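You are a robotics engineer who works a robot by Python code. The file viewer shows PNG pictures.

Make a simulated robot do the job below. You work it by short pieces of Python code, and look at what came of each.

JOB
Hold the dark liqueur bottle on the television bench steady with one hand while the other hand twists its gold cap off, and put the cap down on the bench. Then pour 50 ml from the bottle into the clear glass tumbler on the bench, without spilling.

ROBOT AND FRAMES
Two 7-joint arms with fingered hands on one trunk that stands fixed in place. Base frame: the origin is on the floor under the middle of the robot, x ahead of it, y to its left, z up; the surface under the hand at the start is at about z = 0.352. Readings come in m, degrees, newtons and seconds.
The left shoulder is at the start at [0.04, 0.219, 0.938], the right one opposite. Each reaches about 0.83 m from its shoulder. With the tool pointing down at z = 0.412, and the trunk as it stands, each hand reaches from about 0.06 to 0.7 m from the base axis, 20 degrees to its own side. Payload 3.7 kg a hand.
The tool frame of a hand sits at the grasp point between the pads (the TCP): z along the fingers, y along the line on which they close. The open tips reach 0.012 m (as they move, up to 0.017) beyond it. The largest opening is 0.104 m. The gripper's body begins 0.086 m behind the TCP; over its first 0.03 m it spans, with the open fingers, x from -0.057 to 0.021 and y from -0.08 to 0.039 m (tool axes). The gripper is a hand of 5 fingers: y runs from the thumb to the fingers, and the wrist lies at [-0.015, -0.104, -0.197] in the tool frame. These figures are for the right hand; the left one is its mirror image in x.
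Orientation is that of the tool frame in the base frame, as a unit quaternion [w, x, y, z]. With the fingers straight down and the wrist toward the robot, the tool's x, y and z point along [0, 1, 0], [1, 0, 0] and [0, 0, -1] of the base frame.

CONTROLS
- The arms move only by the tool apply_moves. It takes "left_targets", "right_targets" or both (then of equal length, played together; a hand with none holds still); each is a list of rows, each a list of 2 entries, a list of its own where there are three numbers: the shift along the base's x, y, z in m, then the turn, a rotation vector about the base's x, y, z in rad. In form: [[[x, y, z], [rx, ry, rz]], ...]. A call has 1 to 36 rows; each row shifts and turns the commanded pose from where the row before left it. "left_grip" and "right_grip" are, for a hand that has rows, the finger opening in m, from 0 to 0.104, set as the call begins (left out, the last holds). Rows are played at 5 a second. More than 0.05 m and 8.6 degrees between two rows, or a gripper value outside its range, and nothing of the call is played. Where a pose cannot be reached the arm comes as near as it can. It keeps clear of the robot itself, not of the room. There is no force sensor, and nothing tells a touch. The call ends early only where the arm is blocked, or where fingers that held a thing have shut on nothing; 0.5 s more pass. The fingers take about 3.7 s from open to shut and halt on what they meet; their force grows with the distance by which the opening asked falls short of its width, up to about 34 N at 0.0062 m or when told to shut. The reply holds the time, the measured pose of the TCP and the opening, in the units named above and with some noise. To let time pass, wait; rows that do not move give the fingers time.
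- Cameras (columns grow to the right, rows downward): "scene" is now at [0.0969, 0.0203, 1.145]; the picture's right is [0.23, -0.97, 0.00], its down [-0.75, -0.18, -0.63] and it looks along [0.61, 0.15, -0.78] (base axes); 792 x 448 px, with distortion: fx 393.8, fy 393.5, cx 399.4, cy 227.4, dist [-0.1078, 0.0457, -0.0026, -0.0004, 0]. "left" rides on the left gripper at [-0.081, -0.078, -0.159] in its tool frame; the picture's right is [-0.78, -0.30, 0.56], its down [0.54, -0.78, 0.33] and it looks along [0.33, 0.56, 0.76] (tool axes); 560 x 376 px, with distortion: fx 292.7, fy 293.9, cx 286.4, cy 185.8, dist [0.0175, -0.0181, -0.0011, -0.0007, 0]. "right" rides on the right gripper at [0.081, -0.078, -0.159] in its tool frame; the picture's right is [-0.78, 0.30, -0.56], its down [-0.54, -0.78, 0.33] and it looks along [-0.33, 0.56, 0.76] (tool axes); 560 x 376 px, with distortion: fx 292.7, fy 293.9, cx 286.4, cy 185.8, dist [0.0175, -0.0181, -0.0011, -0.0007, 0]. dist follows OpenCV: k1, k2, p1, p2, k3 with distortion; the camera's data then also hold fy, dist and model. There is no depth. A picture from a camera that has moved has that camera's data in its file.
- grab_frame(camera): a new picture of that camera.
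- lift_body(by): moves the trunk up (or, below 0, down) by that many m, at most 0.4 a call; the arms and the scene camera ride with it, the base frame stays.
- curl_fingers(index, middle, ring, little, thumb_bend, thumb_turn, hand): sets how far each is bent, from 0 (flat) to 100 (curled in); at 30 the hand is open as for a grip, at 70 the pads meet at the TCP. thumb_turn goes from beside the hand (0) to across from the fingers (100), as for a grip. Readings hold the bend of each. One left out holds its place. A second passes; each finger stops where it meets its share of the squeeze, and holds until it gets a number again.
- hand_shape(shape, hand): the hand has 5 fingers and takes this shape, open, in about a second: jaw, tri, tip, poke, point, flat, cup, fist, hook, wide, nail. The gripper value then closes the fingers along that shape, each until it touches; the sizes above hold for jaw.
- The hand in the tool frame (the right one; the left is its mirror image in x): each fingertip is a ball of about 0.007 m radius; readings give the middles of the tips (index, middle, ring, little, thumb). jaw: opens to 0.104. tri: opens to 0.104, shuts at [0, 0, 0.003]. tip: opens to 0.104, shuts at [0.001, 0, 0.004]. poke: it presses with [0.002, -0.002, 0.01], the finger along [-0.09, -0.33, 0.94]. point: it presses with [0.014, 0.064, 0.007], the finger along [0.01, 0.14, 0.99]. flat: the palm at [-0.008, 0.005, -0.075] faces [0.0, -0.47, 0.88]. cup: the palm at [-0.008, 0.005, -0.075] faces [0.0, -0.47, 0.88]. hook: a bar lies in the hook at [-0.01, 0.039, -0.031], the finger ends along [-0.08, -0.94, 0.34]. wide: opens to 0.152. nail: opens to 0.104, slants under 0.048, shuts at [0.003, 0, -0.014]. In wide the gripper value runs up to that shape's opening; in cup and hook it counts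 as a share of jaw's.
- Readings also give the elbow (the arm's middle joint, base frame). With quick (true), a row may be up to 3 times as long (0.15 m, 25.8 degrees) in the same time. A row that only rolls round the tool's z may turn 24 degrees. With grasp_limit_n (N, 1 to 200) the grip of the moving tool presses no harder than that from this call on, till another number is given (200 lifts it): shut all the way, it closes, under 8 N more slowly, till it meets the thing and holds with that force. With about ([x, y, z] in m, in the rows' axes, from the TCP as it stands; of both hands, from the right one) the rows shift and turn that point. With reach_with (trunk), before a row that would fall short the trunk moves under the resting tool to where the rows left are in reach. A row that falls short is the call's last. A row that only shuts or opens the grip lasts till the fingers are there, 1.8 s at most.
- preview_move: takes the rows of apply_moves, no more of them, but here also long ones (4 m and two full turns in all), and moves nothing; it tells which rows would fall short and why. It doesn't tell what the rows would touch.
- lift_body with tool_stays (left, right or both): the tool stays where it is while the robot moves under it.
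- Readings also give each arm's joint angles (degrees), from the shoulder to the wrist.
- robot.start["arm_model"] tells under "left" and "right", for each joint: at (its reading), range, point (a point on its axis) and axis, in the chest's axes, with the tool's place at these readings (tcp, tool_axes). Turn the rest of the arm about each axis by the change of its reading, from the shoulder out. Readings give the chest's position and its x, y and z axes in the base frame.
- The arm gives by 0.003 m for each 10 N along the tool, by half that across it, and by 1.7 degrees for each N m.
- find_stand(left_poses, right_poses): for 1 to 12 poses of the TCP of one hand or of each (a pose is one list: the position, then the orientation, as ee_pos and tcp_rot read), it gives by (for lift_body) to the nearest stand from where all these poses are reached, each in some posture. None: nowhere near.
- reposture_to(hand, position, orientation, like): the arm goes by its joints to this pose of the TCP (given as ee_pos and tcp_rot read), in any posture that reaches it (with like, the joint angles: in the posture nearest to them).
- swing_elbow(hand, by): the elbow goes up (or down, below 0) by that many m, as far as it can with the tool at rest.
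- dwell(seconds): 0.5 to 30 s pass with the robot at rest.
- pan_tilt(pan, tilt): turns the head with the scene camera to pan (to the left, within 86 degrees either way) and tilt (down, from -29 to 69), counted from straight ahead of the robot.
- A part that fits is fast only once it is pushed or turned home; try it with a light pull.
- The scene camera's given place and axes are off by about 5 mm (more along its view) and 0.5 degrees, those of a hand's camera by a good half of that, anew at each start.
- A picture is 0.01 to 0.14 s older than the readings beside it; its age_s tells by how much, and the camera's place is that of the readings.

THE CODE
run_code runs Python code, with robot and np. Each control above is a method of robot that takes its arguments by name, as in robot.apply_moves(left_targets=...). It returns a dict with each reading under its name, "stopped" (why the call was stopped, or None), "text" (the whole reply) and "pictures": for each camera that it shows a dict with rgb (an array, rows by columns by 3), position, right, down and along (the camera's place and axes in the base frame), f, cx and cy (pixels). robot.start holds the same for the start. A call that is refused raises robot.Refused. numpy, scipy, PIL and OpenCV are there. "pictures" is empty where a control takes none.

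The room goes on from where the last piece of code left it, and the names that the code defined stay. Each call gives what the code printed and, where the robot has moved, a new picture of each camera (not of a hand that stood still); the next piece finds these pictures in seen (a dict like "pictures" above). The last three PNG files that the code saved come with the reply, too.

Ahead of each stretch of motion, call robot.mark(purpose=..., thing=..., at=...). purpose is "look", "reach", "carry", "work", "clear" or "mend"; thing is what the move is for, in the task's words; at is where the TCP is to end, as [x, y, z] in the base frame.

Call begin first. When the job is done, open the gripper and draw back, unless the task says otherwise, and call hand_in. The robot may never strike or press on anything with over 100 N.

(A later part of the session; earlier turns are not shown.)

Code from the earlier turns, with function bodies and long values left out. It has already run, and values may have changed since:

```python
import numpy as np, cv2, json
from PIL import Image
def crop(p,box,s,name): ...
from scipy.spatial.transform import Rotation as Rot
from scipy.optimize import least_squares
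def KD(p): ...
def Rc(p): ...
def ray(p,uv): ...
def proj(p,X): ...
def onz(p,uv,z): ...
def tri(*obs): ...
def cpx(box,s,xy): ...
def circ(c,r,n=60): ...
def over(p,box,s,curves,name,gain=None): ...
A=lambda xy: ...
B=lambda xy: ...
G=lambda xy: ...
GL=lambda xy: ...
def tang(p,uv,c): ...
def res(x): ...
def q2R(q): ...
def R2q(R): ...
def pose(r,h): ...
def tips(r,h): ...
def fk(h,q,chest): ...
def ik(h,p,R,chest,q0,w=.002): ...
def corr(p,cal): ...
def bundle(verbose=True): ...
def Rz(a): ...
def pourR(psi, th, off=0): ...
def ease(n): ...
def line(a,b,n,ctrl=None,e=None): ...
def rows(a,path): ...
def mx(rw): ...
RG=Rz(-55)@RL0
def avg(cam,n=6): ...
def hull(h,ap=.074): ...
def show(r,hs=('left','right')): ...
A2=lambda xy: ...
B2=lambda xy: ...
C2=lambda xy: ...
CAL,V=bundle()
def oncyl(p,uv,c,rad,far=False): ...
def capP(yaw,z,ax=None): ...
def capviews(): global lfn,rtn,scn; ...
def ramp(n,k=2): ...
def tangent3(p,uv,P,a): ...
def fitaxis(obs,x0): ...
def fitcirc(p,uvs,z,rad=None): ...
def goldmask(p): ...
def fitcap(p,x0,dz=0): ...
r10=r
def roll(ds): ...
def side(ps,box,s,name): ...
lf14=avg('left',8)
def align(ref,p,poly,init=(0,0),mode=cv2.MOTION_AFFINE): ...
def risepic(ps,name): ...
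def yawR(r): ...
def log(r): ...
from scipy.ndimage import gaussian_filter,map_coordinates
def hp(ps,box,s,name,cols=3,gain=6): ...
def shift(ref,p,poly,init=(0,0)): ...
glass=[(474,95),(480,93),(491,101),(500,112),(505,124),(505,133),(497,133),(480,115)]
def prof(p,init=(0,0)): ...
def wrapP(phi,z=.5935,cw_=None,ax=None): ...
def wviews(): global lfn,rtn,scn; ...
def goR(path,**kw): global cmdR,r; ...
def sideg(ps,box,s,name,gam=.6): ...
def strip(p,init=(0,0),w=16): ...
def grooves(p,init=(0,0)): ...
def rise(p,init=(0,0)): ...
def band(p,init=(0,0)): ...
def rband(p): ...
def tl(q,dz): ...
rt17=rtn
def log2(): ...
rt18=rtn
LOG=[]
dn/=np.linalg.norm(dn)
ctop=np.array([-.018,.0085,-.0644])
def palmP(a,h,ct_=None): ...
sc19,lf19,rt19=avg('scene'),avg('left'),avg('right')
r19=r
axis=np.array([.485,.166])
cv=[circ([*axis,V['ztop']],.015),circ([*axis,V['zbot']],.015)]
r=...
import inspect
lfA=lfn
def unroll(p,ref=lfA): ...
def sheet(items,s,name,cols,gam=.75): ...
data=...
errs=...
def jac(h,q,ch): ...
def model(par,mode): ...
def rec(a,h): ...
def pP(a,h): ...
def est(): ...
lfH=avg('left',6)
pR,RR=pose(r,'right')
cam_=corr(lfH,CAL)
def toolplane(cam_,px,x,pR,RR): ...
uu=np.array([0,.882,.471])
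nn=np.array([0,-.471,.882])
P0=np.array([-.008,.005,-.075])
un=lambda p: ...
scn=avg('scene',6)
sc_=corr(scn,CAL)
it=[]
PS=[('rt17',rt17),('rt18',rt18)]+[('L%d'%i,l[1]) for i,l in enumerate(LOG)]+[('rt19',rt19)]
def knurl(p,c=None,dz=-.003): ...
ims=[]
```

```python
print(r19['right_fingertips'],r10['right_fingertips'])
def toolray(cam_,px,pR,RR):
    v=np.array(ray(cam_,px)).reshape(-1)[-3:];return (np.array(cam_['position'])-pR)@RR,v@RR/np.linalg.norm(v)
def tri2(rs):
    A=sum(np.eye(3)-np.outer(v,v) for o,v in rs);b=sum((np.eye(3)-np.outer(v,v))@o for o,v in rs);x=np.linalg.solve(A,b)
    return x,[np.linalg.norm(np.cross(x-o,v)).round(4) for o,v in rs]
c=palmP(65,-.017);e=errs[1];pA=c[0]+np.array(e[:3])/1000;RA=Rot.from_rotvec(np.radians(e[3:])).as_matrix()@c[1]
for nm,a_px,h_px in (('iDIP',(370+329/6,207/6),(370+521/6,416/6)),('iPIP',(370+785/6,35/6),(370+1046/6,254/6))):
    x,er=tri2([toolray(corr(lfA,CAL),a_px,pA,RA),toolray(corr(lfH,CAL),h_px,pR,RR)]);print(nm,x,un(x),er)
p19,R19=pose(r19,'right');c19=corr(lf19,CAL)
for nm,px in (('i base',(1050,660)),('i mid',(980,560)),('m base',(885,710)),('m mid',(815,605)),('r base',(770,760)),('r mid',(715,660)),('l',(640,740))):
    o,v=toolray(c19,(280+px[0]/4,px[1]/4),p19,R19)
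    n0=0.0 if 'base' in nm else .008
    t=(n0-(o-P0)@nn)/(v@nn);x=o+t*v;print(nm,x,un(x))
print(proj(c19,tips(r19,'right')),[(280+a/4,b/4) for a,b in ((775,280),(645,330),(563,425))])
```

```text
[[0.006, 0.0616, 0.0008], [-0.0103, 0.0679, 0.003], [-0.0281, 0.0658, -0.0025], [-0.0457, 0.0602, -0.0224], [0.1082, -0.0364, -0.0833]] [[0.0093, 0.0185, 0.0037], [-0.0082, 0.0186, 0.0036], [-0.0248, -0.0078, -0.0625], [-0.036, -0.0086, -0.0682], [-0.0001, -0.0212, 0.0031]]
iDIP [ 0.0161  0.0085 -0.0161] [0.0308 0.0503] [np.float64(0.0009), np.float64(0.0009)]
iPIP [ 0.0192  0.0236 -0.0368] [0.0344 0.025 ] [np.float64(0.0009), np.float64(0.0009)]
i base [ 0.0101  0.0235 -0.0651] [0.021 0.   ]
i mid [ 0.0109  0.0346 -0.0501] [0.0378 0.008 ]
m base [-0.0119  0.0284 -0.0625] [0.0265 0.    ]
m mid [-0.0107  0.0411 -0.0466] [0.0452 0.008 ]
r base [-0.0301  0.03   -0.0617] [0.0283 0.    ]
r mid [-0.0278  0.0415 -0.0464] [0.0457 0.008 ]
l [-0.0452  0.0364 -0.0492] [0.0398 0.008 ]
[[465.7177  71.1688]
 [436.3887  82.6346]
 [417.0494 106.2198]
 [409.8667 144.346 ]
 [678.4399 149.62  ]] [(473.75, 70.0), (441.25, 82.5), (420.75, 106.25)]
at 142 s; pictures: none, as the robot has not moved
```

```python
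FG={'i':([.010,.019,-.012],[.010,.034,.025]),'m':([-.010,.026,-.012],[-.010,.0465,.026]),'r':([-.030,.023,-.012],[-.028,.042,.023])}
def contacts(c,gam,rad=.0085):
    g=np.radians(gam);t=np.array([0,np.cos(g),np.sin(g)]);dn_=np.array([0,-np.sin(g),np.cos(g)]);ps=np.radians(np.arange(0,360,.25))
    rim=c+.002*dn_+.0148*(np.cos(ps)[:,None]*t+np.sin(ps)[:,None]*np.array([1,0,0]));out={}
    for k,(a,b) in FG.items():
        a,b=np.array(a),np.array(b);e=(b-a)/np.linalg.norm(b-a);s=np.clip((rim-a)@e,0,np.linalg.norm(b-a));dv=rim-(a+s[:,None]*e);dd=np.linalg.norm(dv,axis=1);i=dd.argmin()
        out[k]=(dd[i]-rad,dv[i]/dd[i],np.degrees(ps[i]),s[i])
    i=rim[:,2].argmin();out['p']=(rim[i,2]+.006,np.array([0,0,1.]),180,0);return out,t,dn_
o,t_,d_=contacts(np.array([-.019,.012,-.0005]),29.5);print({k:(round(v[0]*1000,1),v[2],round(np.degrees(np.arccos(v[1]@d_)))) for k,v in o.items()})
for gam in (25,30,35,40,45):
    f=least_squares(lambda c:[contacts(c/1000,gam)[0][k][0]*1000+.7 for k in 'irp'],[-11,13,0],diff_step=1e-3,x_scale=1);c=f.x/1000;o,t_,d_=contacts(c,gam)
    mu=.8;A=np.array([o[k][1]+mu*(np.cos(np.radians(o[k][2]))*np.array([1,0,0])-np.sin(np.radians(o[k][2]))*t_) for k in 'irp']).T
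    N=np.linalg.solve(A,d_);print(gam,f.x.round(1),round(f.cost,3),{k:(round(v[0]*1000,1),round(v[2]),round(np.degrees(np.arccos(v[1]@d_)))) for k,v in o.items()},N,N.sum())
```

```text
{'i': (np.float64(9.2), np.float64(69.5), 66), 'm': (np.float64(4.1), np.float64(24.25), 35), 'r': (np.float64(1.9), np.float64(331.0), 36), 'p': (np.float64(-0.0), 180, 29)}
25 [-11.4  18.3  -2.3] 0.0 {'i': (np.float64(-0.7), 74, 74), 'm': (np.float64(-4.3), 5, 37), 'r': (np.float64(-0.7), 303, 56), 'p': (np.float64(-0.7), 180, 25)} [0.3784 0.6503 0.5884] 1.6170717859545034
30 [-11.6  19.5  -1. ] 0.0 {'i': (np.float64(-0.7), 76, 72), 'm': (np.float64(-3.6), 5, 32), 'r': (np.float64(-0.7), 302, 52), 'p': (np.float64(-0.7), 180, 30)} [0.4286 0.6702 0.5245] 1.6233582779245994
35 [-11.7  20.7   0.2] 0.0 {'i': (np.float64(-0.7), 78, 72), 'm': (np.float64(-2.9), 6, 27), 'r': (np.float64(-0.7), 302, 46), 'p': (np.float64(-0.7), 180, 35)} [0.4778 0.6973 0.4507] 1.6257739752272833
40 [-11.8  21.9   1.3] 0.0 {'i': (np.float64(-0.7), 80, 71), 'm': (np.float64(-2.2), 6, 22), 'r': (np.float64(-0.7), 300, 41), 'p': (np.float64(-0.7), 180, 40)} [0.5235 0.7293 0.3676] 1.620500677550477
45 [-12.   23.1   2.4] 0.0 {'i': (np.float64(-0.7), 82, 72), 'm': (np.float64(-1.4), 7, 17), 'r': (np.float64(-0.7), 298, 35), 'p': (np.float64(-0.7), 180, 45)} [0.5674 0.7742 0.2641] 1.6056792757215854
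at 142 s; pictures: none, as the robot has not moved
```

```python
ct2=ctop+np.array([.0064,0,0])+.0045*uu
robot.mark(purpose='reach',thing='gold cap',at=[float(v) for v in palmP(65,-.007,ct2)[0]])
r=robot.curl_fingers(middle=35,hand='right');print(r['t'],r['right_bend'],r['right_ee_pos'],r['right_tcp_rot'],r['left_ee_pos'])
cmdR=pose(r,'right');print(np.degrees(Rot.from_matrix(cmdR[1]@palmP(100,0)[1].T).as_rotvec()))
path=[palmP(a,h,ctop+(ct2-ctop)*s) for a,h,s in ((99,-.003,.2),(95,.001,.4),(88,.002,.6),(80,.002,.8),(73,.001,1),(68,-.001,1),(65,-.004,1))]
goR(path)
lfn=avg('left',4);print(shift(lf14,lfn,glass,(-3,-3)))
over(corr(lfn,CAL),(400,0,560,200),5,cv+[tips(r,'right')],'b.png')
```

```text
143.4 [76.0, 36.0, 77.0, 60.0, 23.0, 3.0] [0.463, 0.2156, 0.551] [-0.02, -0.081, 0.881, 0.466] [0.4934, 0.1588, 0.4502]
[-2.5412 -2.7707 -0.7686]
145.3 None Rerr [ 2.1 -0.5 -1.6] [ 0.31 -0.03  0.14] L [ 0.07 -0.22  0.28] [77.0, 35.0, 76.0, 62.0, 23.0, 3.0] 0.117
[-2.5935 -0.6166]
at 145 s; pictures: scene, right, b.png
```

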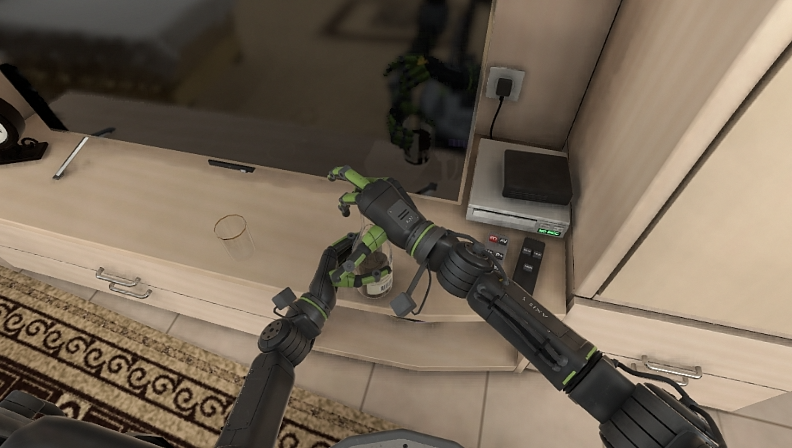

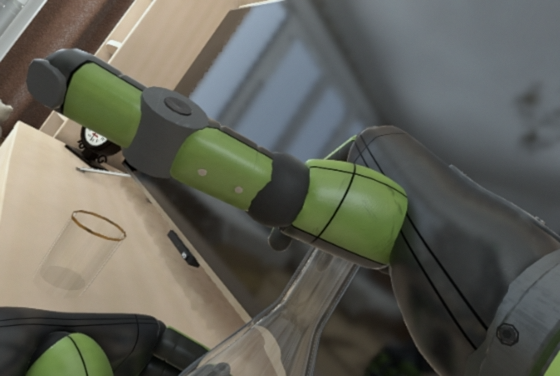

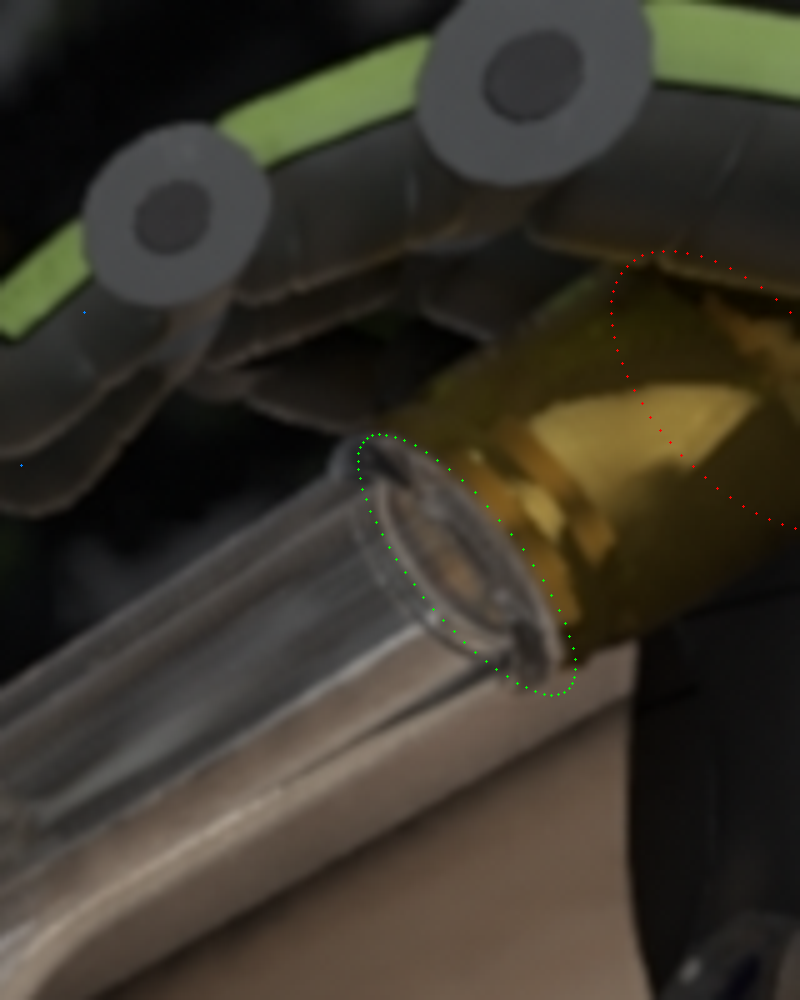

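```python
def est2(cc2,par=(6e-4,1e-3)):
    p,R=pose(r,'right');e=np.r_[(p-cmdR[0])*1000,np.degrees(Rot.from_matrix(R@cmdR[1].T).as_rotvec())]
    J,R=jac('right',r['right_joint angles'],np.array(r['chest position']))
    C=np.zeros((6,6));C[:3,:3]=R@np.diag([1.5e-4,1.5e-4,3e-4])@R.T;C[3:,3:]=np.eye(3)*.03;C=C+J@np.diag([par[0]]*4+[par[1]]*3)@J.T
    rc=R@cc2;B=np.zeros((6,4));B[:3,:3]=np.eye(3);B[3:,:3]=np.array([np.cross(rc,v) for v in np.eye(3)]).T;B[5,3]=1
    sc_=np.r_[[1000/.6]*3,[57.3/.1]*3];A_=np.vstack([(C@B)*sc_[:,None],np.eye(4)[:2]/10]);b__=np.r_[e/np.r_[[.6]*3,[.1]*3],0,0]
    w=np.linalg.lstsq(A_,b__,rcond=None)[0];ct=(np.r_[axis,.604]-p)@pose(r,'right')[1]
    print('    W',w.round(2),'chi2',round(float(np.sum((A_@w-b__)**2)),1),'cap',(1000*np.r_[ct[0],un(ct)]).round(1),'chest',r['chest axes'][2],np.array(r['right_fingertips'])[[0,2]].tolist());return w
cc2=ct2-.008*dn
robot.mark(purpose='work',thing='gold cap',at=[float(v) for v in palmP(95,-.008,ct2)[0]])
goR([palmP(a,h,ct2) for a,h in ((65,-.008),(66,-.013),(68,-.017),(70,-.020),(72,-.020))]);est2(cc2)
lfI=avg('left',6);print(shift(lf14,lfI,glass,(-3,0)),rise(lfI))
over(corr(lfI,CAL),(400,0,560,200),5,cv+[tips(r,'right')],'b.png',gain=1.4)
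```

```text
146.8 None Rerr [-0.7 -1.1 10.7] [-1.03 -0.55  0.2 ] L [-0.   -0.18  0.35] [76.0, 35.0, 76.0, 62.0, 23.0, 3.0] 0.118
    W [-2.53 -3.37 21.51  0.08] chi2 5.3 cap [-12.5  17.3   0.7] chest [-0.0027, -0.0005, 1.0] [[0.0055, -0.0059, -0.0064], [-0.0259, -0.0063, -0.011]]
[-2.5939  0.7606] -0.4
at 147 s; pictures: scene, right, b.png
```

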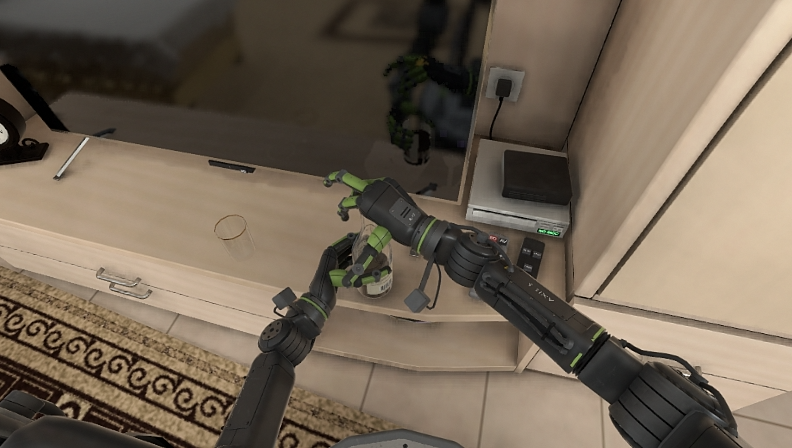

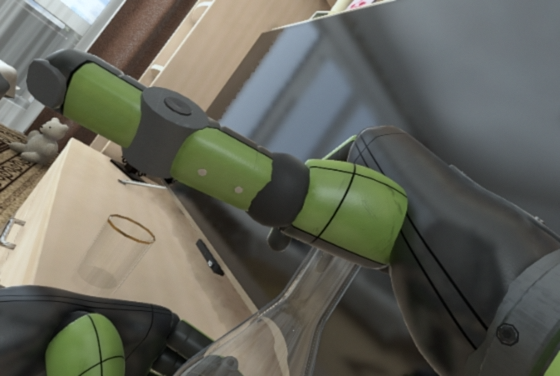

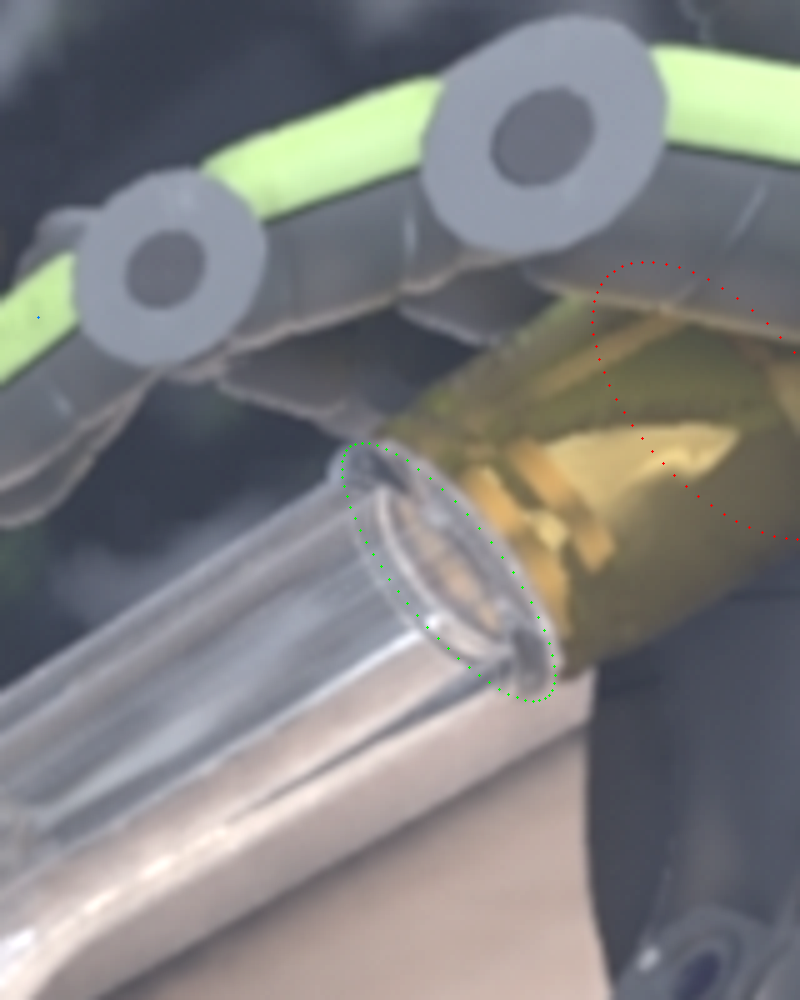

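```python
goR([palmP(a,h,ct2) for a,h in ((74,-.023),(76.5,-.026),(79.5,-.026),(82,-.026))]);est2(cc2)
lfJ=avg('left',6);print(shift(lf14,lfJ,glass,(-3,0)),rise(lfJ))
over(corr(lfJ,CAL),(400,0,560,200),5,cv+[tips(r,'right')],'b.png',gain=1.4)
```

```text
148.1 None Rerr [-0.  -0.5 16.7] [-1.21 -1.07 -0.27] L [ 0.32 -0.26  0.75] [76.0, 35.0, 76.0, 62.0, 23.0, 3.0] 0.118
    W [-3.71 -6.02 32.7  -0.13] chi2 2.1 cap [-12.9  16.3   0.5] chest [-0.0035, -0.0007, 1.0] [[0.0055, -0.0059, -0.0064], [-0.0248, -0.0052, -0.0097]]
[-3.282   0.3732] -0.6000000000000001
at 148 s; pictures: scene, right, b.png
```

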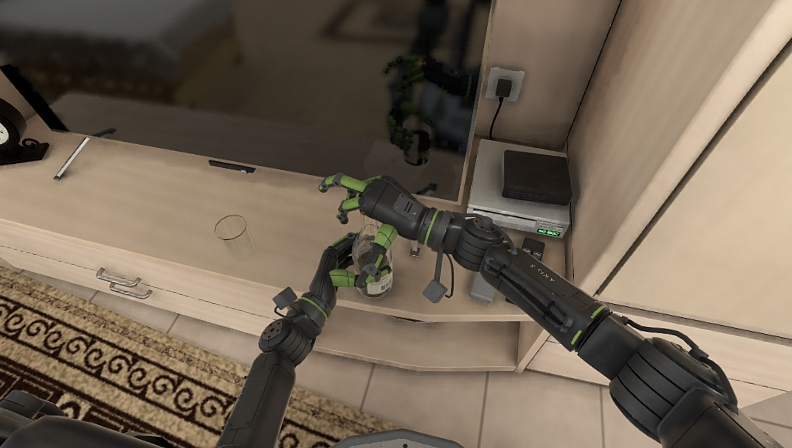

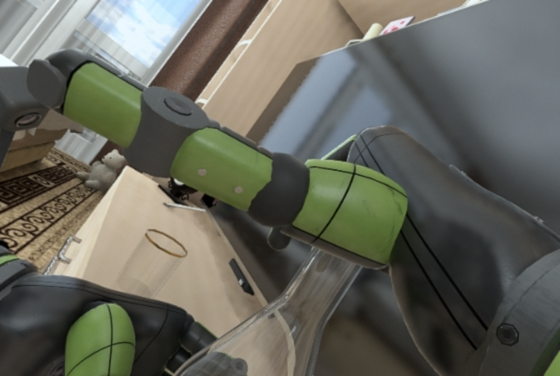

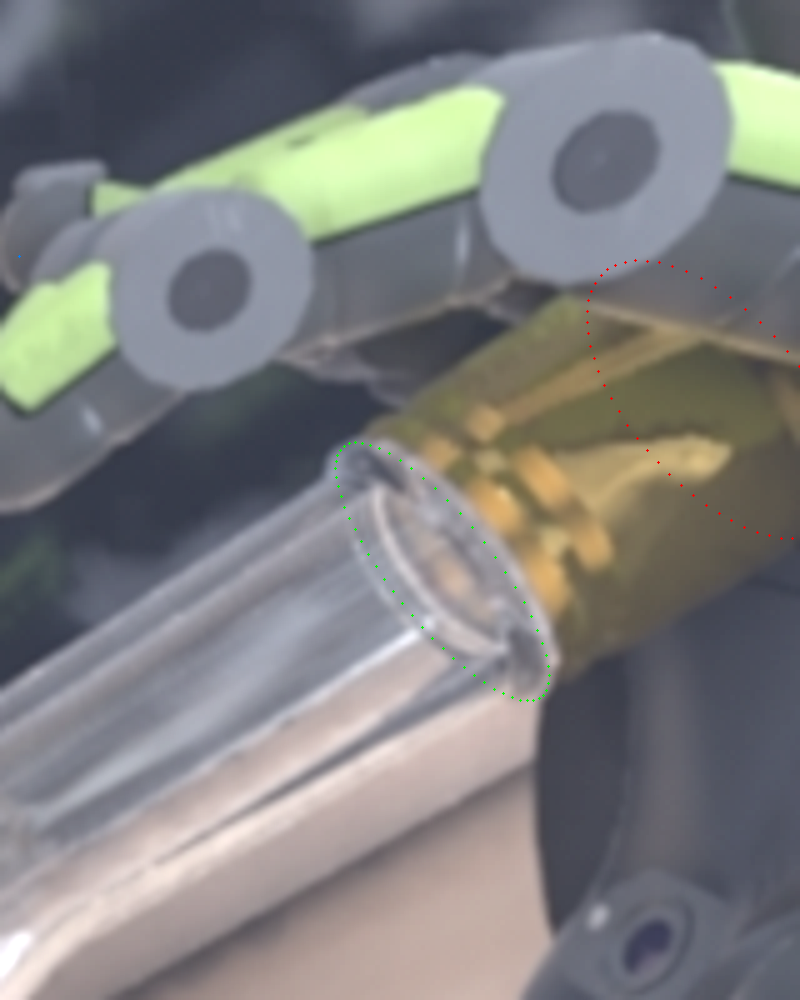

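```python
bg1=[(360,290),(420,290),(410,335),(350,335)];bg2=[(130,60),(250,60),(260,130),(130,120)];lab=[(255,195),(305,195),(305,235),(255,235)]
for k in ['lf19','lfA','lfB','lfC','lfD','lfE','lfF','lfG','lfH','lfn','lfI','lfJ']:
    p=globals()[k];print(k,shift(lfA,p,bg1).round(2),shift(lfA,p,bg2).round(2),'label',shift(lfA,p,lab).round(2),'neck',shift(lfA,p,glass).round(2))
Image.fromarray(lfJ['rgb']).resize((1120,752)).save('a.png')
```

```text
lf19 [0.03 0.19] [ 0.1  -0.09] label [-0.28  0.24] neck [ 0.05 -0.31]
lfA [-0.  0.] [0. 0.] label [0. 0.] neck [0. 0.]
lfB [0.21 0.27] [0.14 0.27] label [-0.16 -0.05] neck [-0.14  0.58]
lfC [0.1  1.05] [0.4  0.64] label [-0.49  0.12] neck [-0.81  0.79]
lfD [0.46 1.2 ] [0.49 0.74] label [-0.47 -0.04] neck [-0.74  0.85]
lfE [0.83 1.64] [0.85 1.17] label [-0.55 -0.16] neck [-1.13  0.47]
lfF [0.71 1.72] [0.83 1.11] label [-0.62 -0.22] neck [-1.12  0.57]
lfG [1.09 2.28] [1.15 1.59] label [-0.76 -0.45] neck [-2.09 -0.16]
lfH [2.69 4.21] [2.14 2.63] label [-0.32 -0.71] neck [-3.79 -6.12]
lfn [1.8  2.65] [1.47 1.66] label [-0.18 -0.11] neck [-0.09 -1.17]
lfI [1.83 3.23] [1.69 2.13] label [-0.4   0.04] neck [-0.09  0.23]
lfJ [2.83 4.63] [2.43 3.27] label [-0.56 -0.07] neck [-0.9  -0.23]
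at 148 s; pictures: a.png
```

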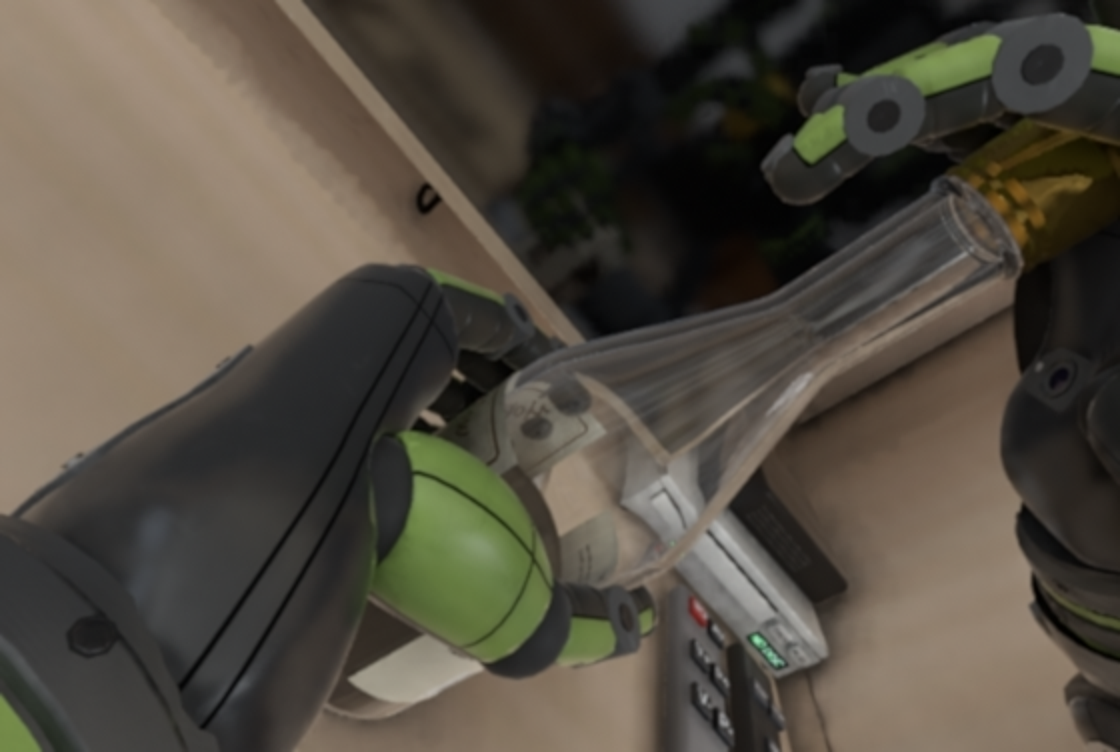

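```python
rtJ=avg('right',4)
r=robot.dwell(seconds=1.5)
p,R=pose(r,'right');print(r['t'],r['stopped'],'Rerr',((p-cmdR[0])*1000).round(1),np.degrees(Rot.from_matrix(R@cmdR[1].T).as_rotvec()).round(2),'L',np.degrees(Rot.from_matrix(pose(r,'left')[1]@RG.T).as_rotvec()).round(2),r['left_ee_pos']);est2(cc2)
lfK=avg('left',6);rtK=avg('right',4)
print(shift(lfA,lfK,bg1,(2,4)).round(2),shift(lfA,lfK,bg2,(2,3)).round(2),'label',shift(lfA,lfK,lab).round(2),'neck',shift(lfA,lfK,glass).round(2))
print('right bg',shift(rtJ,rtK,[(90,5),(200,5),(170,70),(100,50)]),shift(rtJ,rtK,[(10,150),(100,150),(60,260),(10,280)]),shift(rtJ,rtK,[(300,3),(440,3),(300,50)]))
```

```text
149.6 None Rerr [ 1.3  0.7 15.9] [-1.2  -0.82 -0.  ] L [ 0.18 -0.18  0.53] [0.4926, 0.1588, 0.4497]
    W [-0.86 -3.92 30.63 -0.08] chi2 8.6 cap [-11.3  15.5  -1. ] chest [-0.0031, -0.0004, 1.0] [[0.0049, -0.0052, -0.0048], [-0.0246, -0.0099, -0.0166]]
[2.41 4.01] [1.84 3.08] label [-0.66 -0.12] neck [-0.95 -0.21]
right bg [1.796  1.3288] [3.4946 1.1683] [ 1.3908 -0.8206]
at 150 s; pictures: scene
```

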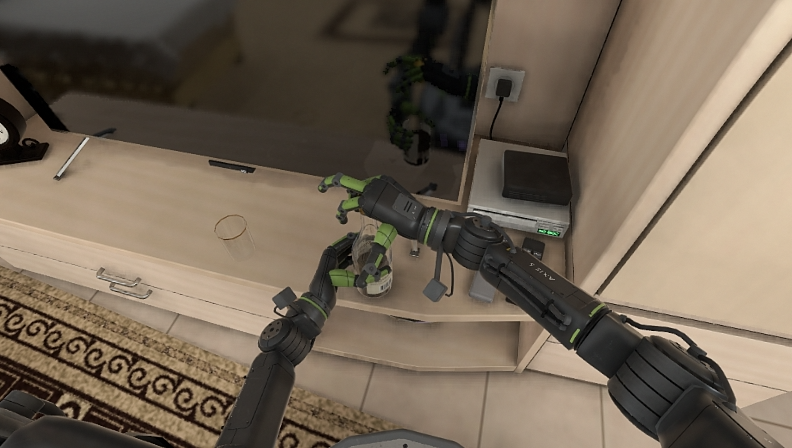

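```python
print(r['right_bend'])
goR([palmP(a,h,ct2) for a,h in ((83.5,-.033),(87,-.040),(93,-.040),(99,-.040),(103,-.034),(105,-.025))]);est2(cc2)
lfL=avg('left',6)
print(shift(lfA,lfL,bg1,(3,5)).round(2),shift(lfA,lfL,bg2,(3,4)).round(2),'label',shift(lfA,lfL,lab).round(2),'neck',shift(lfA,lfL,glass).round(2),rise(lfL,(-3,0)))
over(corr(lfL,CAL),(400,0,560,200),5,cv+[tips(r,'right')],'b.png',gain=1.4)
```

```text
[76.0, 35.0, 79.0, 62.0, 23.0, 3.0]
150.6 stopped in row 3 (right hand): the arm was blocked; the commanded pose is now the measured one Rerr [19.3  8.3 16.7] [ -2.58  -1.87 -20.05] L [ 0.14 -0.26  0.35] [76.0, 35.0, 77.0, 61.0, 23.0, 3.0] 0.1177
    W [  1.74   9.18  38.98 -11.42] chi2 754.4 cap [-9.8 10.7  0.1] chest [-0.0003, 0.0006, 1.0] [[0.0062, -0.0031, -0.0061], [-0.0248, -0.0083, -0.0142]]
[2.8  4.44] [2.09 3.05] label [-0.23 -0.5 ] neck [-1.49 -3.5 ] -0.1
at 151 s; pictures: scene, right, b.png
```

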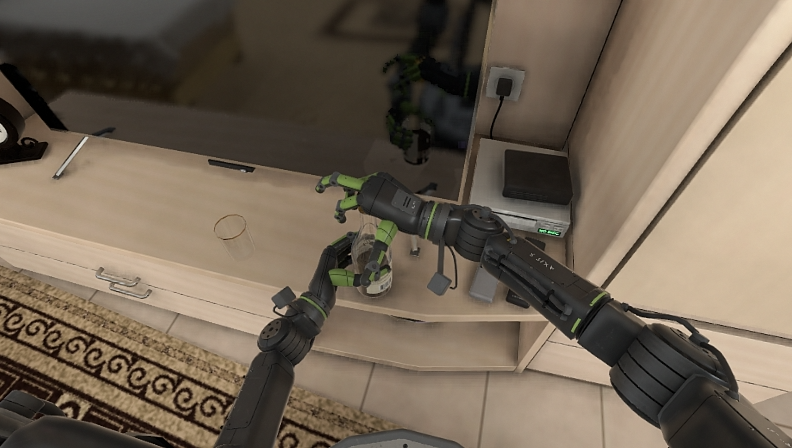

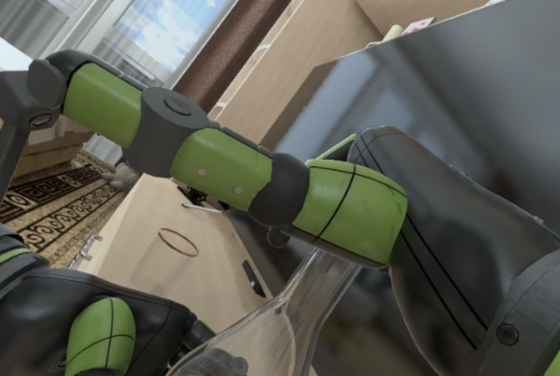

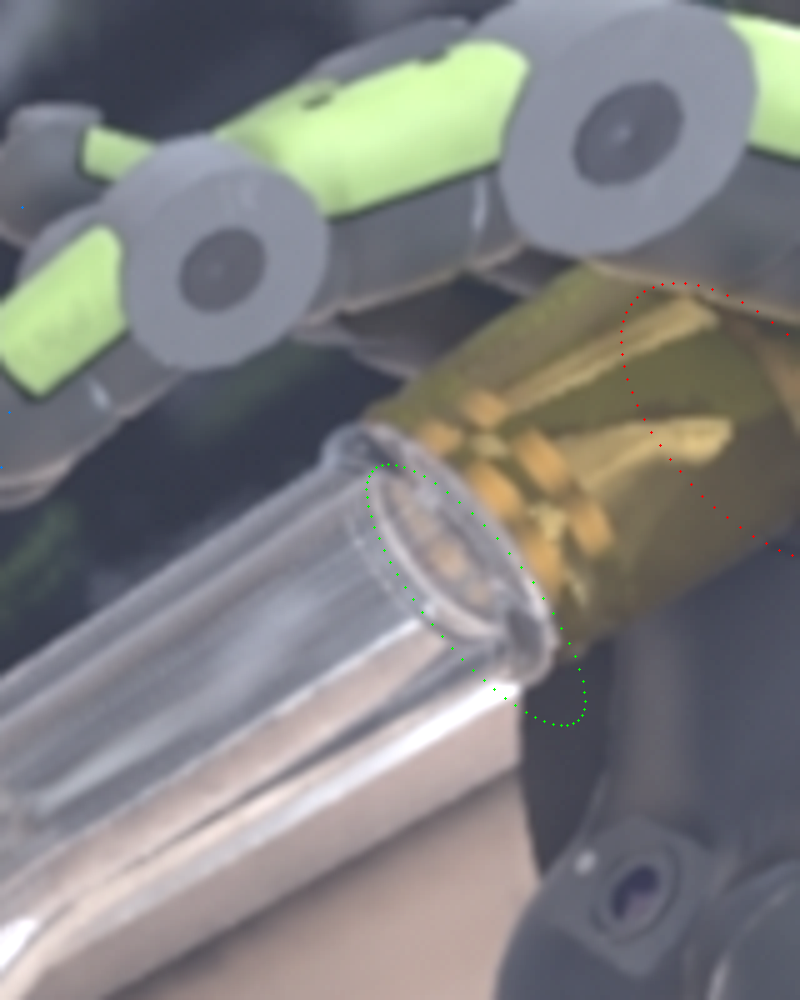

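```python
cmdR=pose(r,'right')
def gP(a,gam=58,u0=-.020,h=0,x=-.011,n0=-.005,dxy=(0,0)):
    f_=np.array([np.cos(np.radians(a)),np.sin(np.radians(a)),0]);Wd=np.c_[np.cross(f_,[0,0,-1]),f_,[0,0,-1]]
    g=np.radians(gam);t=np.cos(g)*uu+np.sin(g)*nn;d2=-np.sin(g)*uu+np.cos(g)*nn
    R=Rot.from_matrix(Wd@np.c_[[1,0,0],t,d2].T).as_matrix();c=P0+u0*uu+n0*nn+.0151*t;c[0]=x
    return np.r_[np.array(axis)+dxy,.604+h]-R@c,R
pth=[gP(84,30,-.001,.004),gP(81,35,-.004,.007),gP(77,41,-.008,.008),gP(73,47,-.012,.008),gP(68,52,-.016,.006),gP(64,56,-.019,.003),gP(62,58,-.020,0)]
print([np.round(p[0],4).tolist() for p in pth],cmdR[0])
pv=robot.preview_move(right_targets=rows(cmdR,pth+[gP(a,h=-.02) for a in range(66,125,6)]));print(pv['text'])
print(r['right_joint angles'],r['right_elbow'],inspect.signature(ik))
```

```text
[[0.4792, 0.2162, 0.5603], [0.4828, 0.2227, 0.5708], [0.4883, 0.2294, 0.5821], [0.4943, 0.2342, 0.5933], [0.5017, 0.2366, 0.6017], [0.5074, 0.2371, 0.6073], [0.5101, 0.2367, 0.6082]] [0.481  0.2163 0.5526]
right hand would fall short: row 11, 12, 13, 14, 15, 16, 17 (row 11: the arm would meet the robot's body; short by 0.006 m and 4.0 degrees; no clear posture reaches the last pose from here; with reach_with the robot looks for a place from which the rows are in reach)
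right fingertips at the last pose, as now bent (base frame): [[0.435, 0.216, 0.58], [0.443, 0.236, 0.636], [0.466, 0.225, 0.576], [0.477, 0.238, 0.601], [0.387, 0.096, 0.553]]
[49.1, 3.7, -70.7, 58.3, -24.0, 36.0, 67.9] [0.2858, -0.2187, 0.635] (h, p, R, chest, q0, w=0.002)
at 151 s; pictures: scene
```

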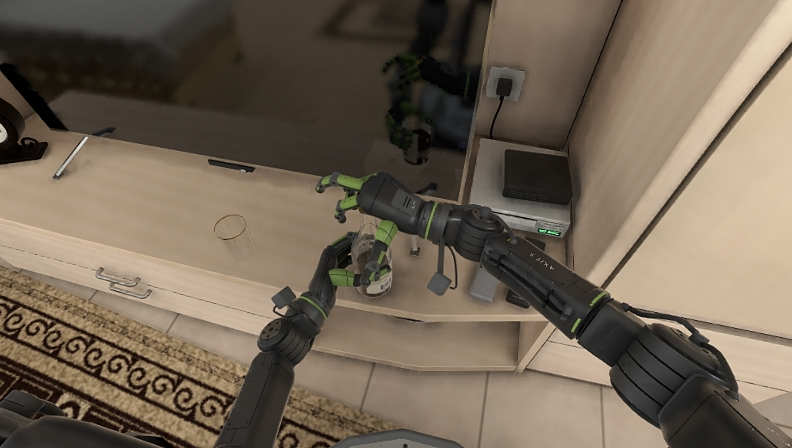

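```python
for gam,h in ((58,0),(58,-.02),(54,-.02),(50,-.02),(46,-.02)):
    pth_=[gP(84,30,-.001,.004),gP(73,(30+gam)/2,-.012,.008),gP(58,gam,-.020,0)]
    As=list(range(60,115,4))
    pv=robot.preview_move(right_targets=rows(cmdR,pth_+[gP(a,gam,h=h) for a in As]));print(gam,h,dict(enumerate(As,4)) if h==0 else '',pv['text'][:210])
q=r['right_joint angles']
for a in (58,70,82,94):
    res=ik('right',*gP(a,58,h=-.02),np.array(r['chest position']),q);print(a,res);q=res[0] if isinstance(res,tuple) else res
    print(fk('right',q,np.array(r['chest position']))[2][3:])
```

```text
58 0 {4: 60, 5: 64, 6: 68, 7: 72, 8: 76, 9: 80, 10: 84, 11: 88, 12: 92, 13: 96, 14: 100, 15: 104, 16: 108, 17: 112} right hand would fall short: row 12, 13, 14, 15, 16, 17 (row 12: the arm is stretched; short by 0.006 m and 4.0 degrees; no clear posture reaches the last pose from here; it does with the tool turned by [-19.0,
58 -0.02  right hand would fall short: row 10, 11, 12, 13, 14, 15, 16, 17 (row 10: the arm would meet the robot's body; short by 0.005 m and 5.0 degrees; no clear posture reaches the last pose from here; it does with the
54 -0.02  right hand would fall short: row 12, 13, 14, 15, 16, 17 (row 12: the arm is stretched; short by 0.007 m and 7.0 degrees; no clear posture reaches the last pose from here; it does with the tool turned by [-19.0,
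50 -0.02  right hand would fall short: row 13, 14, 15, 16, 17 (row 13: the arm is stretched; short by 0.007 m and 6.0 degrees; no clear posture reaches the last pose from here; it does with the tool turned by [-18.0, -12
46 -0.02  right hand would fall short: row 14, 15, 16, 17 (row 14: the arm is stretched; short by 0.006 m and 6.0 degrees; no clear posture reaches the last pose from here; it does with the tool turned by [-18.0, -13.0, 
58 (array([ 29.2724, -15.0664, -39.9273,  45.6446, -12.1743,  48.7293,  23.9243]), np.float64(0.00014953534567146984))
[[ 0.2015 -0.1242  0.5798]
 [ 0.2703 -0.0705  0.5403]
 [ 0.4197  0.0539  0.4975]
 [ 0.4441  0.093   0.5275]]
70 (array([ 35.6217, -13.806 , -45.2437,  38.354 , -13.3943,  57.0292,  35.1099]), np.float64(5.914905914132632e-05))
[[ 0.2289 -0.1296  0.5972]
 [ 0.2975 -0.0797  0.5528]
 [ 0.4444  0.0428  0.4975]
 [ 0.4602  0.0861  0.5275]]
82 (array([ 43.561 , -16.7232, -48.6419,  23.5009, -14.722 ,  70.7566,  43.7661]), np.float64(0.0002049155688846271))
[[ 0.2559 -0.1135  0.6287]
 [ 0.3242 -0.0726  0.5753]
 [ 0.4709  0.0371  0.4975]
 [ 0.4773  0.0827  0.5275]]
94 (array([  54.6535,  -20.7668, -107.4156,    7.5385,   41.8167,   84.8906,   46.5283]), np.float64(9.088719162546147))
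[[ 0.2729 -0.0888  0.6641]
 [ 0.3491 -0.0616  0.6129]
 [ 0.4879  0.0318  0.5051]
 [ 0.4861  0.0785  0.5341]]
at 151 s; pictures: scene
```

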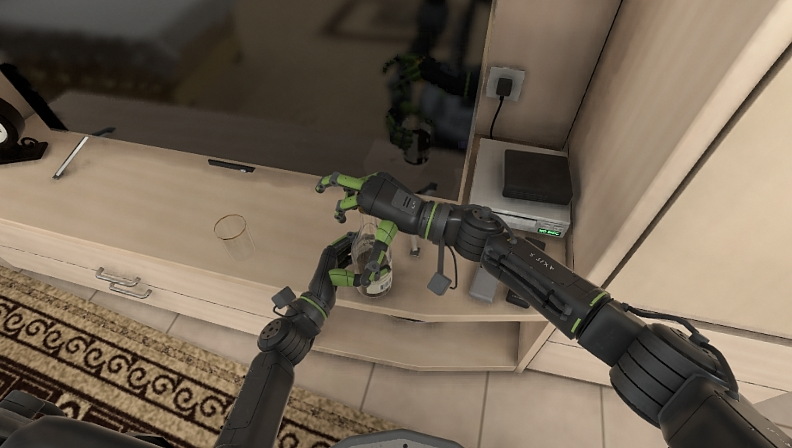

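```python
GAM=56
pth=[gP(84,29,-.001,.003),gP(80,33,-.003,.007),gP(74,38,-.006,.008),gP(68,43,-.010,.008),gP(62,48,-.014,.008),gP(56,52,-.017,.006),gP(51,55,-.019,.003),gP(48,GAM,-.020,.001)]
pv=robot.preview_move(right_targets=rows(cmdR,pth+[gP(a,GAM,h=-.02) for a in range(48,85,6)]));print(pv['text'])
if 'short' not in pv['text'].split('\n')[0]:
    robot.mark(purpose='reach',thing='gold cap',at=[float(v) for v in pth[-1][0]])
    goR(pth);wviews()
```

```text
every row is in reach
right fingertips at the last pose, as now bent (base frame): [[0.474, 0.235, 0.577], [0.493, 0.249, 0.632], [0.504, 0.224, 0.574], [0.521, 0.229, 0.598], [0.364, 0.165, 0.552]]
154.0 None Rerr [-1.  -0.2 -5.6] [ 1.47 -0.72  0.54] L [ 0.07 -0.4   0.35] [76.0, 35.0, 76.0, 63.0, 23.0, 3.0] 0.118
at 154 s; pictures: scene, right, a.png, b.png, c.png
```

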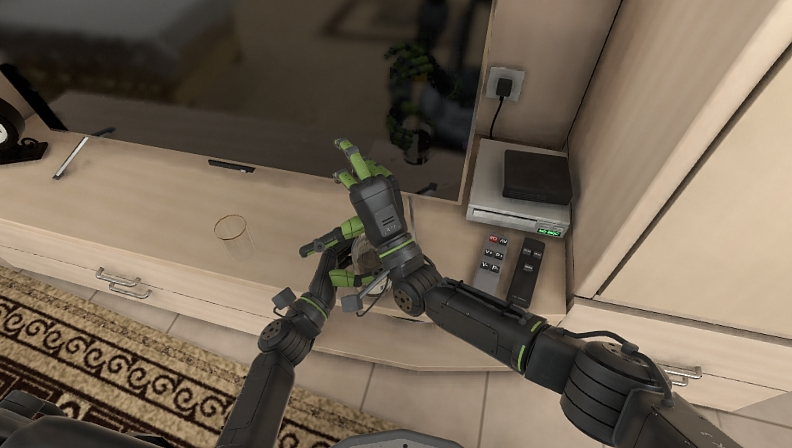

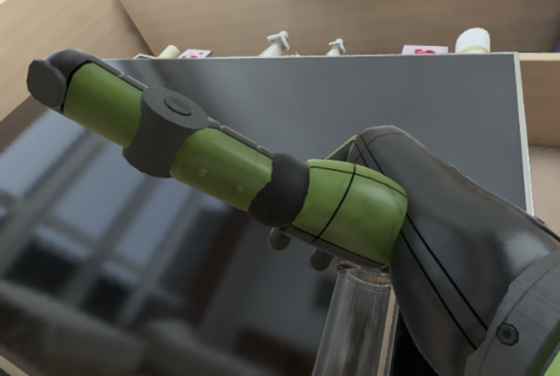

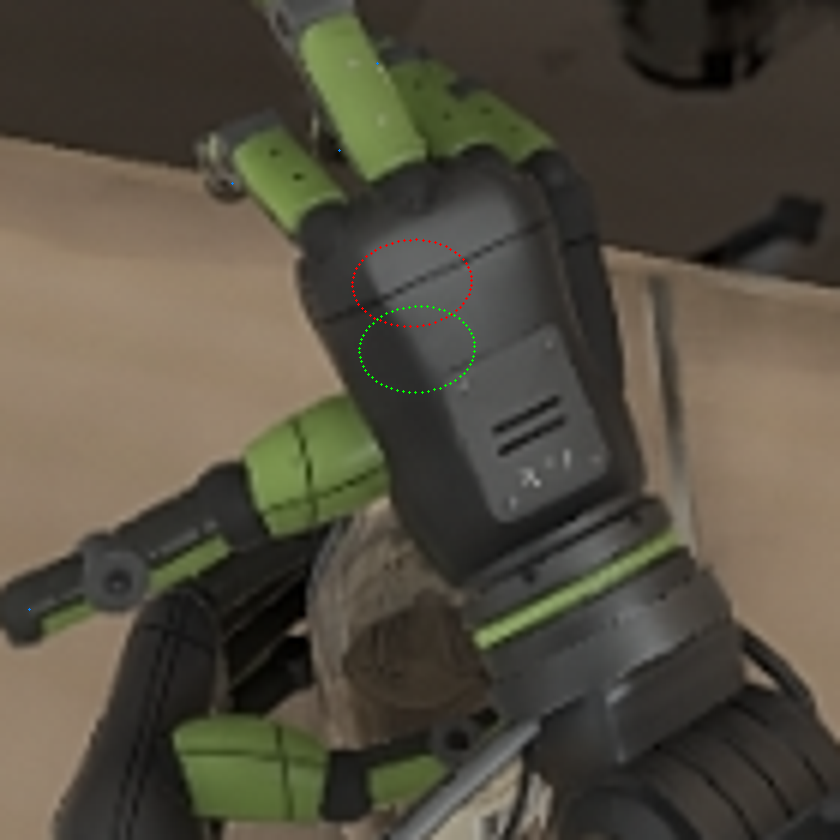

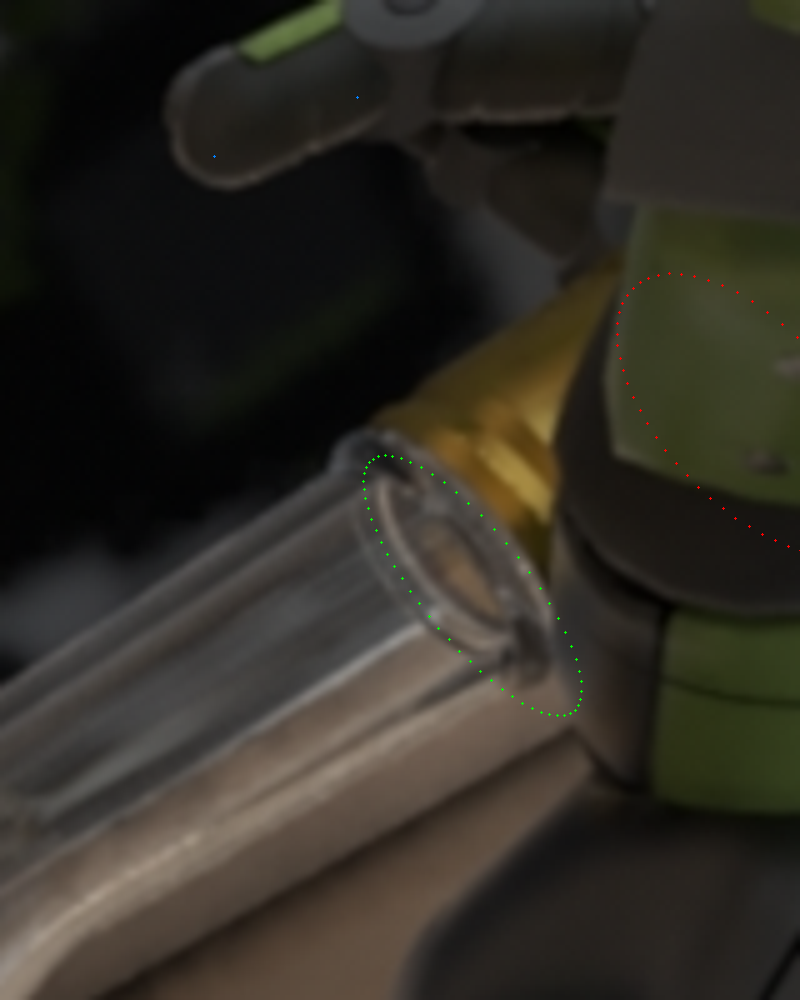

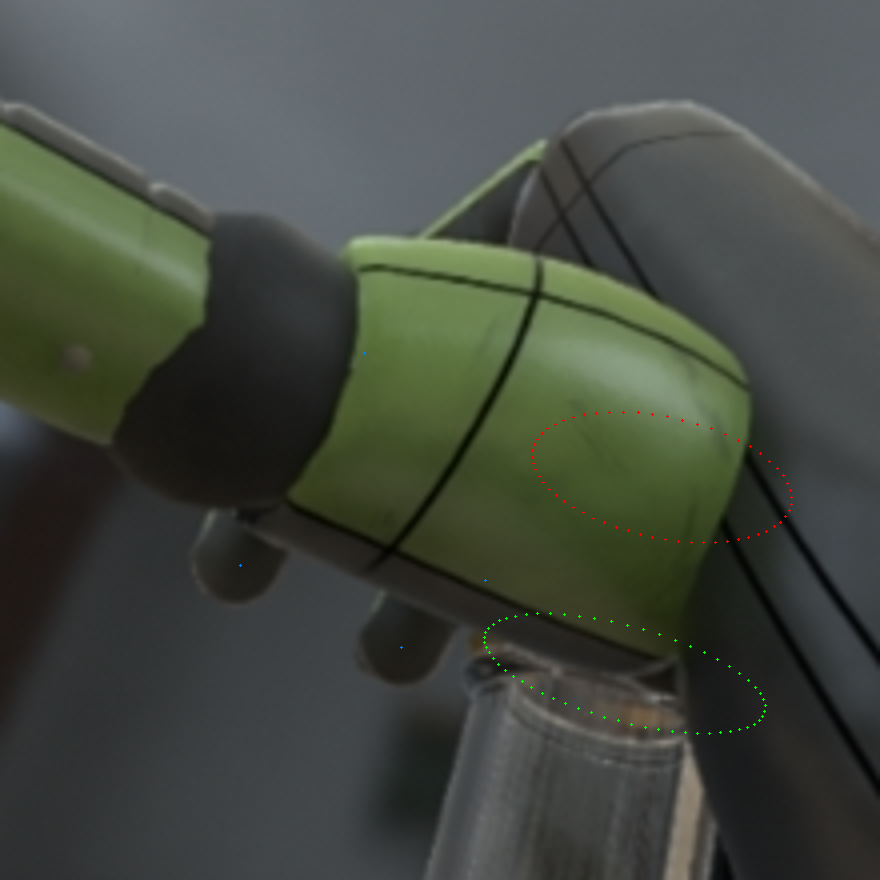

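```python
def capin():
    p,R=pose(r,'right');ct=(np.r_[axis,.604]-p)@R;g=np.arccos(-(R@nn)[2]);w=tips(r,'right')
    print('    cap',(1000*np.r_[ct[0],un(ct)]).round(1),'rim',(1000*(un(ct)-.0151*np.array([np.cos(g),np.sin(g)]))).round(1),'gam',np.degrees(g).round(1),'tips r,depth,az',[(round(1000*np.linalg.norm(t[:2]-axis),1),round(604-1000*t[2],1),round(np.degrees(np.arctan2(*(t[:2]-axis)[::-1])))) for t in w[:4]])
    print('    tips xun',[(1000*np.r_[t[0],un(t)]).round(1).tolist() for t in r['right_fingertips'][:4]])
neck=[(440,135),(470,115),(488,132),(455,160)]
lfM=lfn;print(shift(lfA,lfn,glass),shift(lfA,lfn,bg2,(2,3)));capin()
cmdR=pose(r,'right')
goR([gP(48,GAM,-.021,0,n0=-.0085)])
r=robot.curl_fingers(index=100,middle=100,ring=100,hand='right');print(r['t'],r['right_bend']);capin()
wviews();print(shift(lfA,lfn,glass))
```

```text
[ 0.3628 -1.6852] [1.5821 2.5194]
    cap [-10.9  -5.5   4.4] rim [-13.6  -8.3] gam 57.6 tips r,depth,az [(np.float64(68.9), np.float64(9.2), 62), (np.float64(82.2), np.float64(-47.7), 48), (np.float64(63.6), np.float64(9.1), 35), (np.float64(72.1), np.float64(-11.4), 24)]
    tips xun [[4.8, 22.6, 66.0], [-11.0, 78.8, 48.3], [-25.3, 20.0, 61.5], [-40.9, 39.4, 53.4]]
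155.5 None Rerr [-2.4  1.   0.6] [0.13 0.12 0.02] L [ 0.1  -0.33  0.38] [76.0, 35.0, 76.0, 61.0, 23.0, 3.0] 0.118
156.8 [86.0, 80.0, 92.0, 63.0, 23.0, 3.0]
    cap [-11.4 -13.3   3.7] rim [-21.8  -8.8] gam 55.9 tips r,depth,az [(np.float64(51.8), np.float64(14.4), 66), (np.float64(61.7), np.float64(6.2), 51), (np.float64(32.8), np.float64(17.0), 26), (np.float64(76.9), np.float64(-15.9), 25)]
    tips xun [[4.4, 2.4, 52.7], [-8.7, 16.1, 58.2], [-23.8, -10.3, 38.4], [-41.5, 39.6, 53.3]]
[ 0.2771 -1.9002]
at 157 s; pictures: scene, right, a.png, b.png, c.png
```

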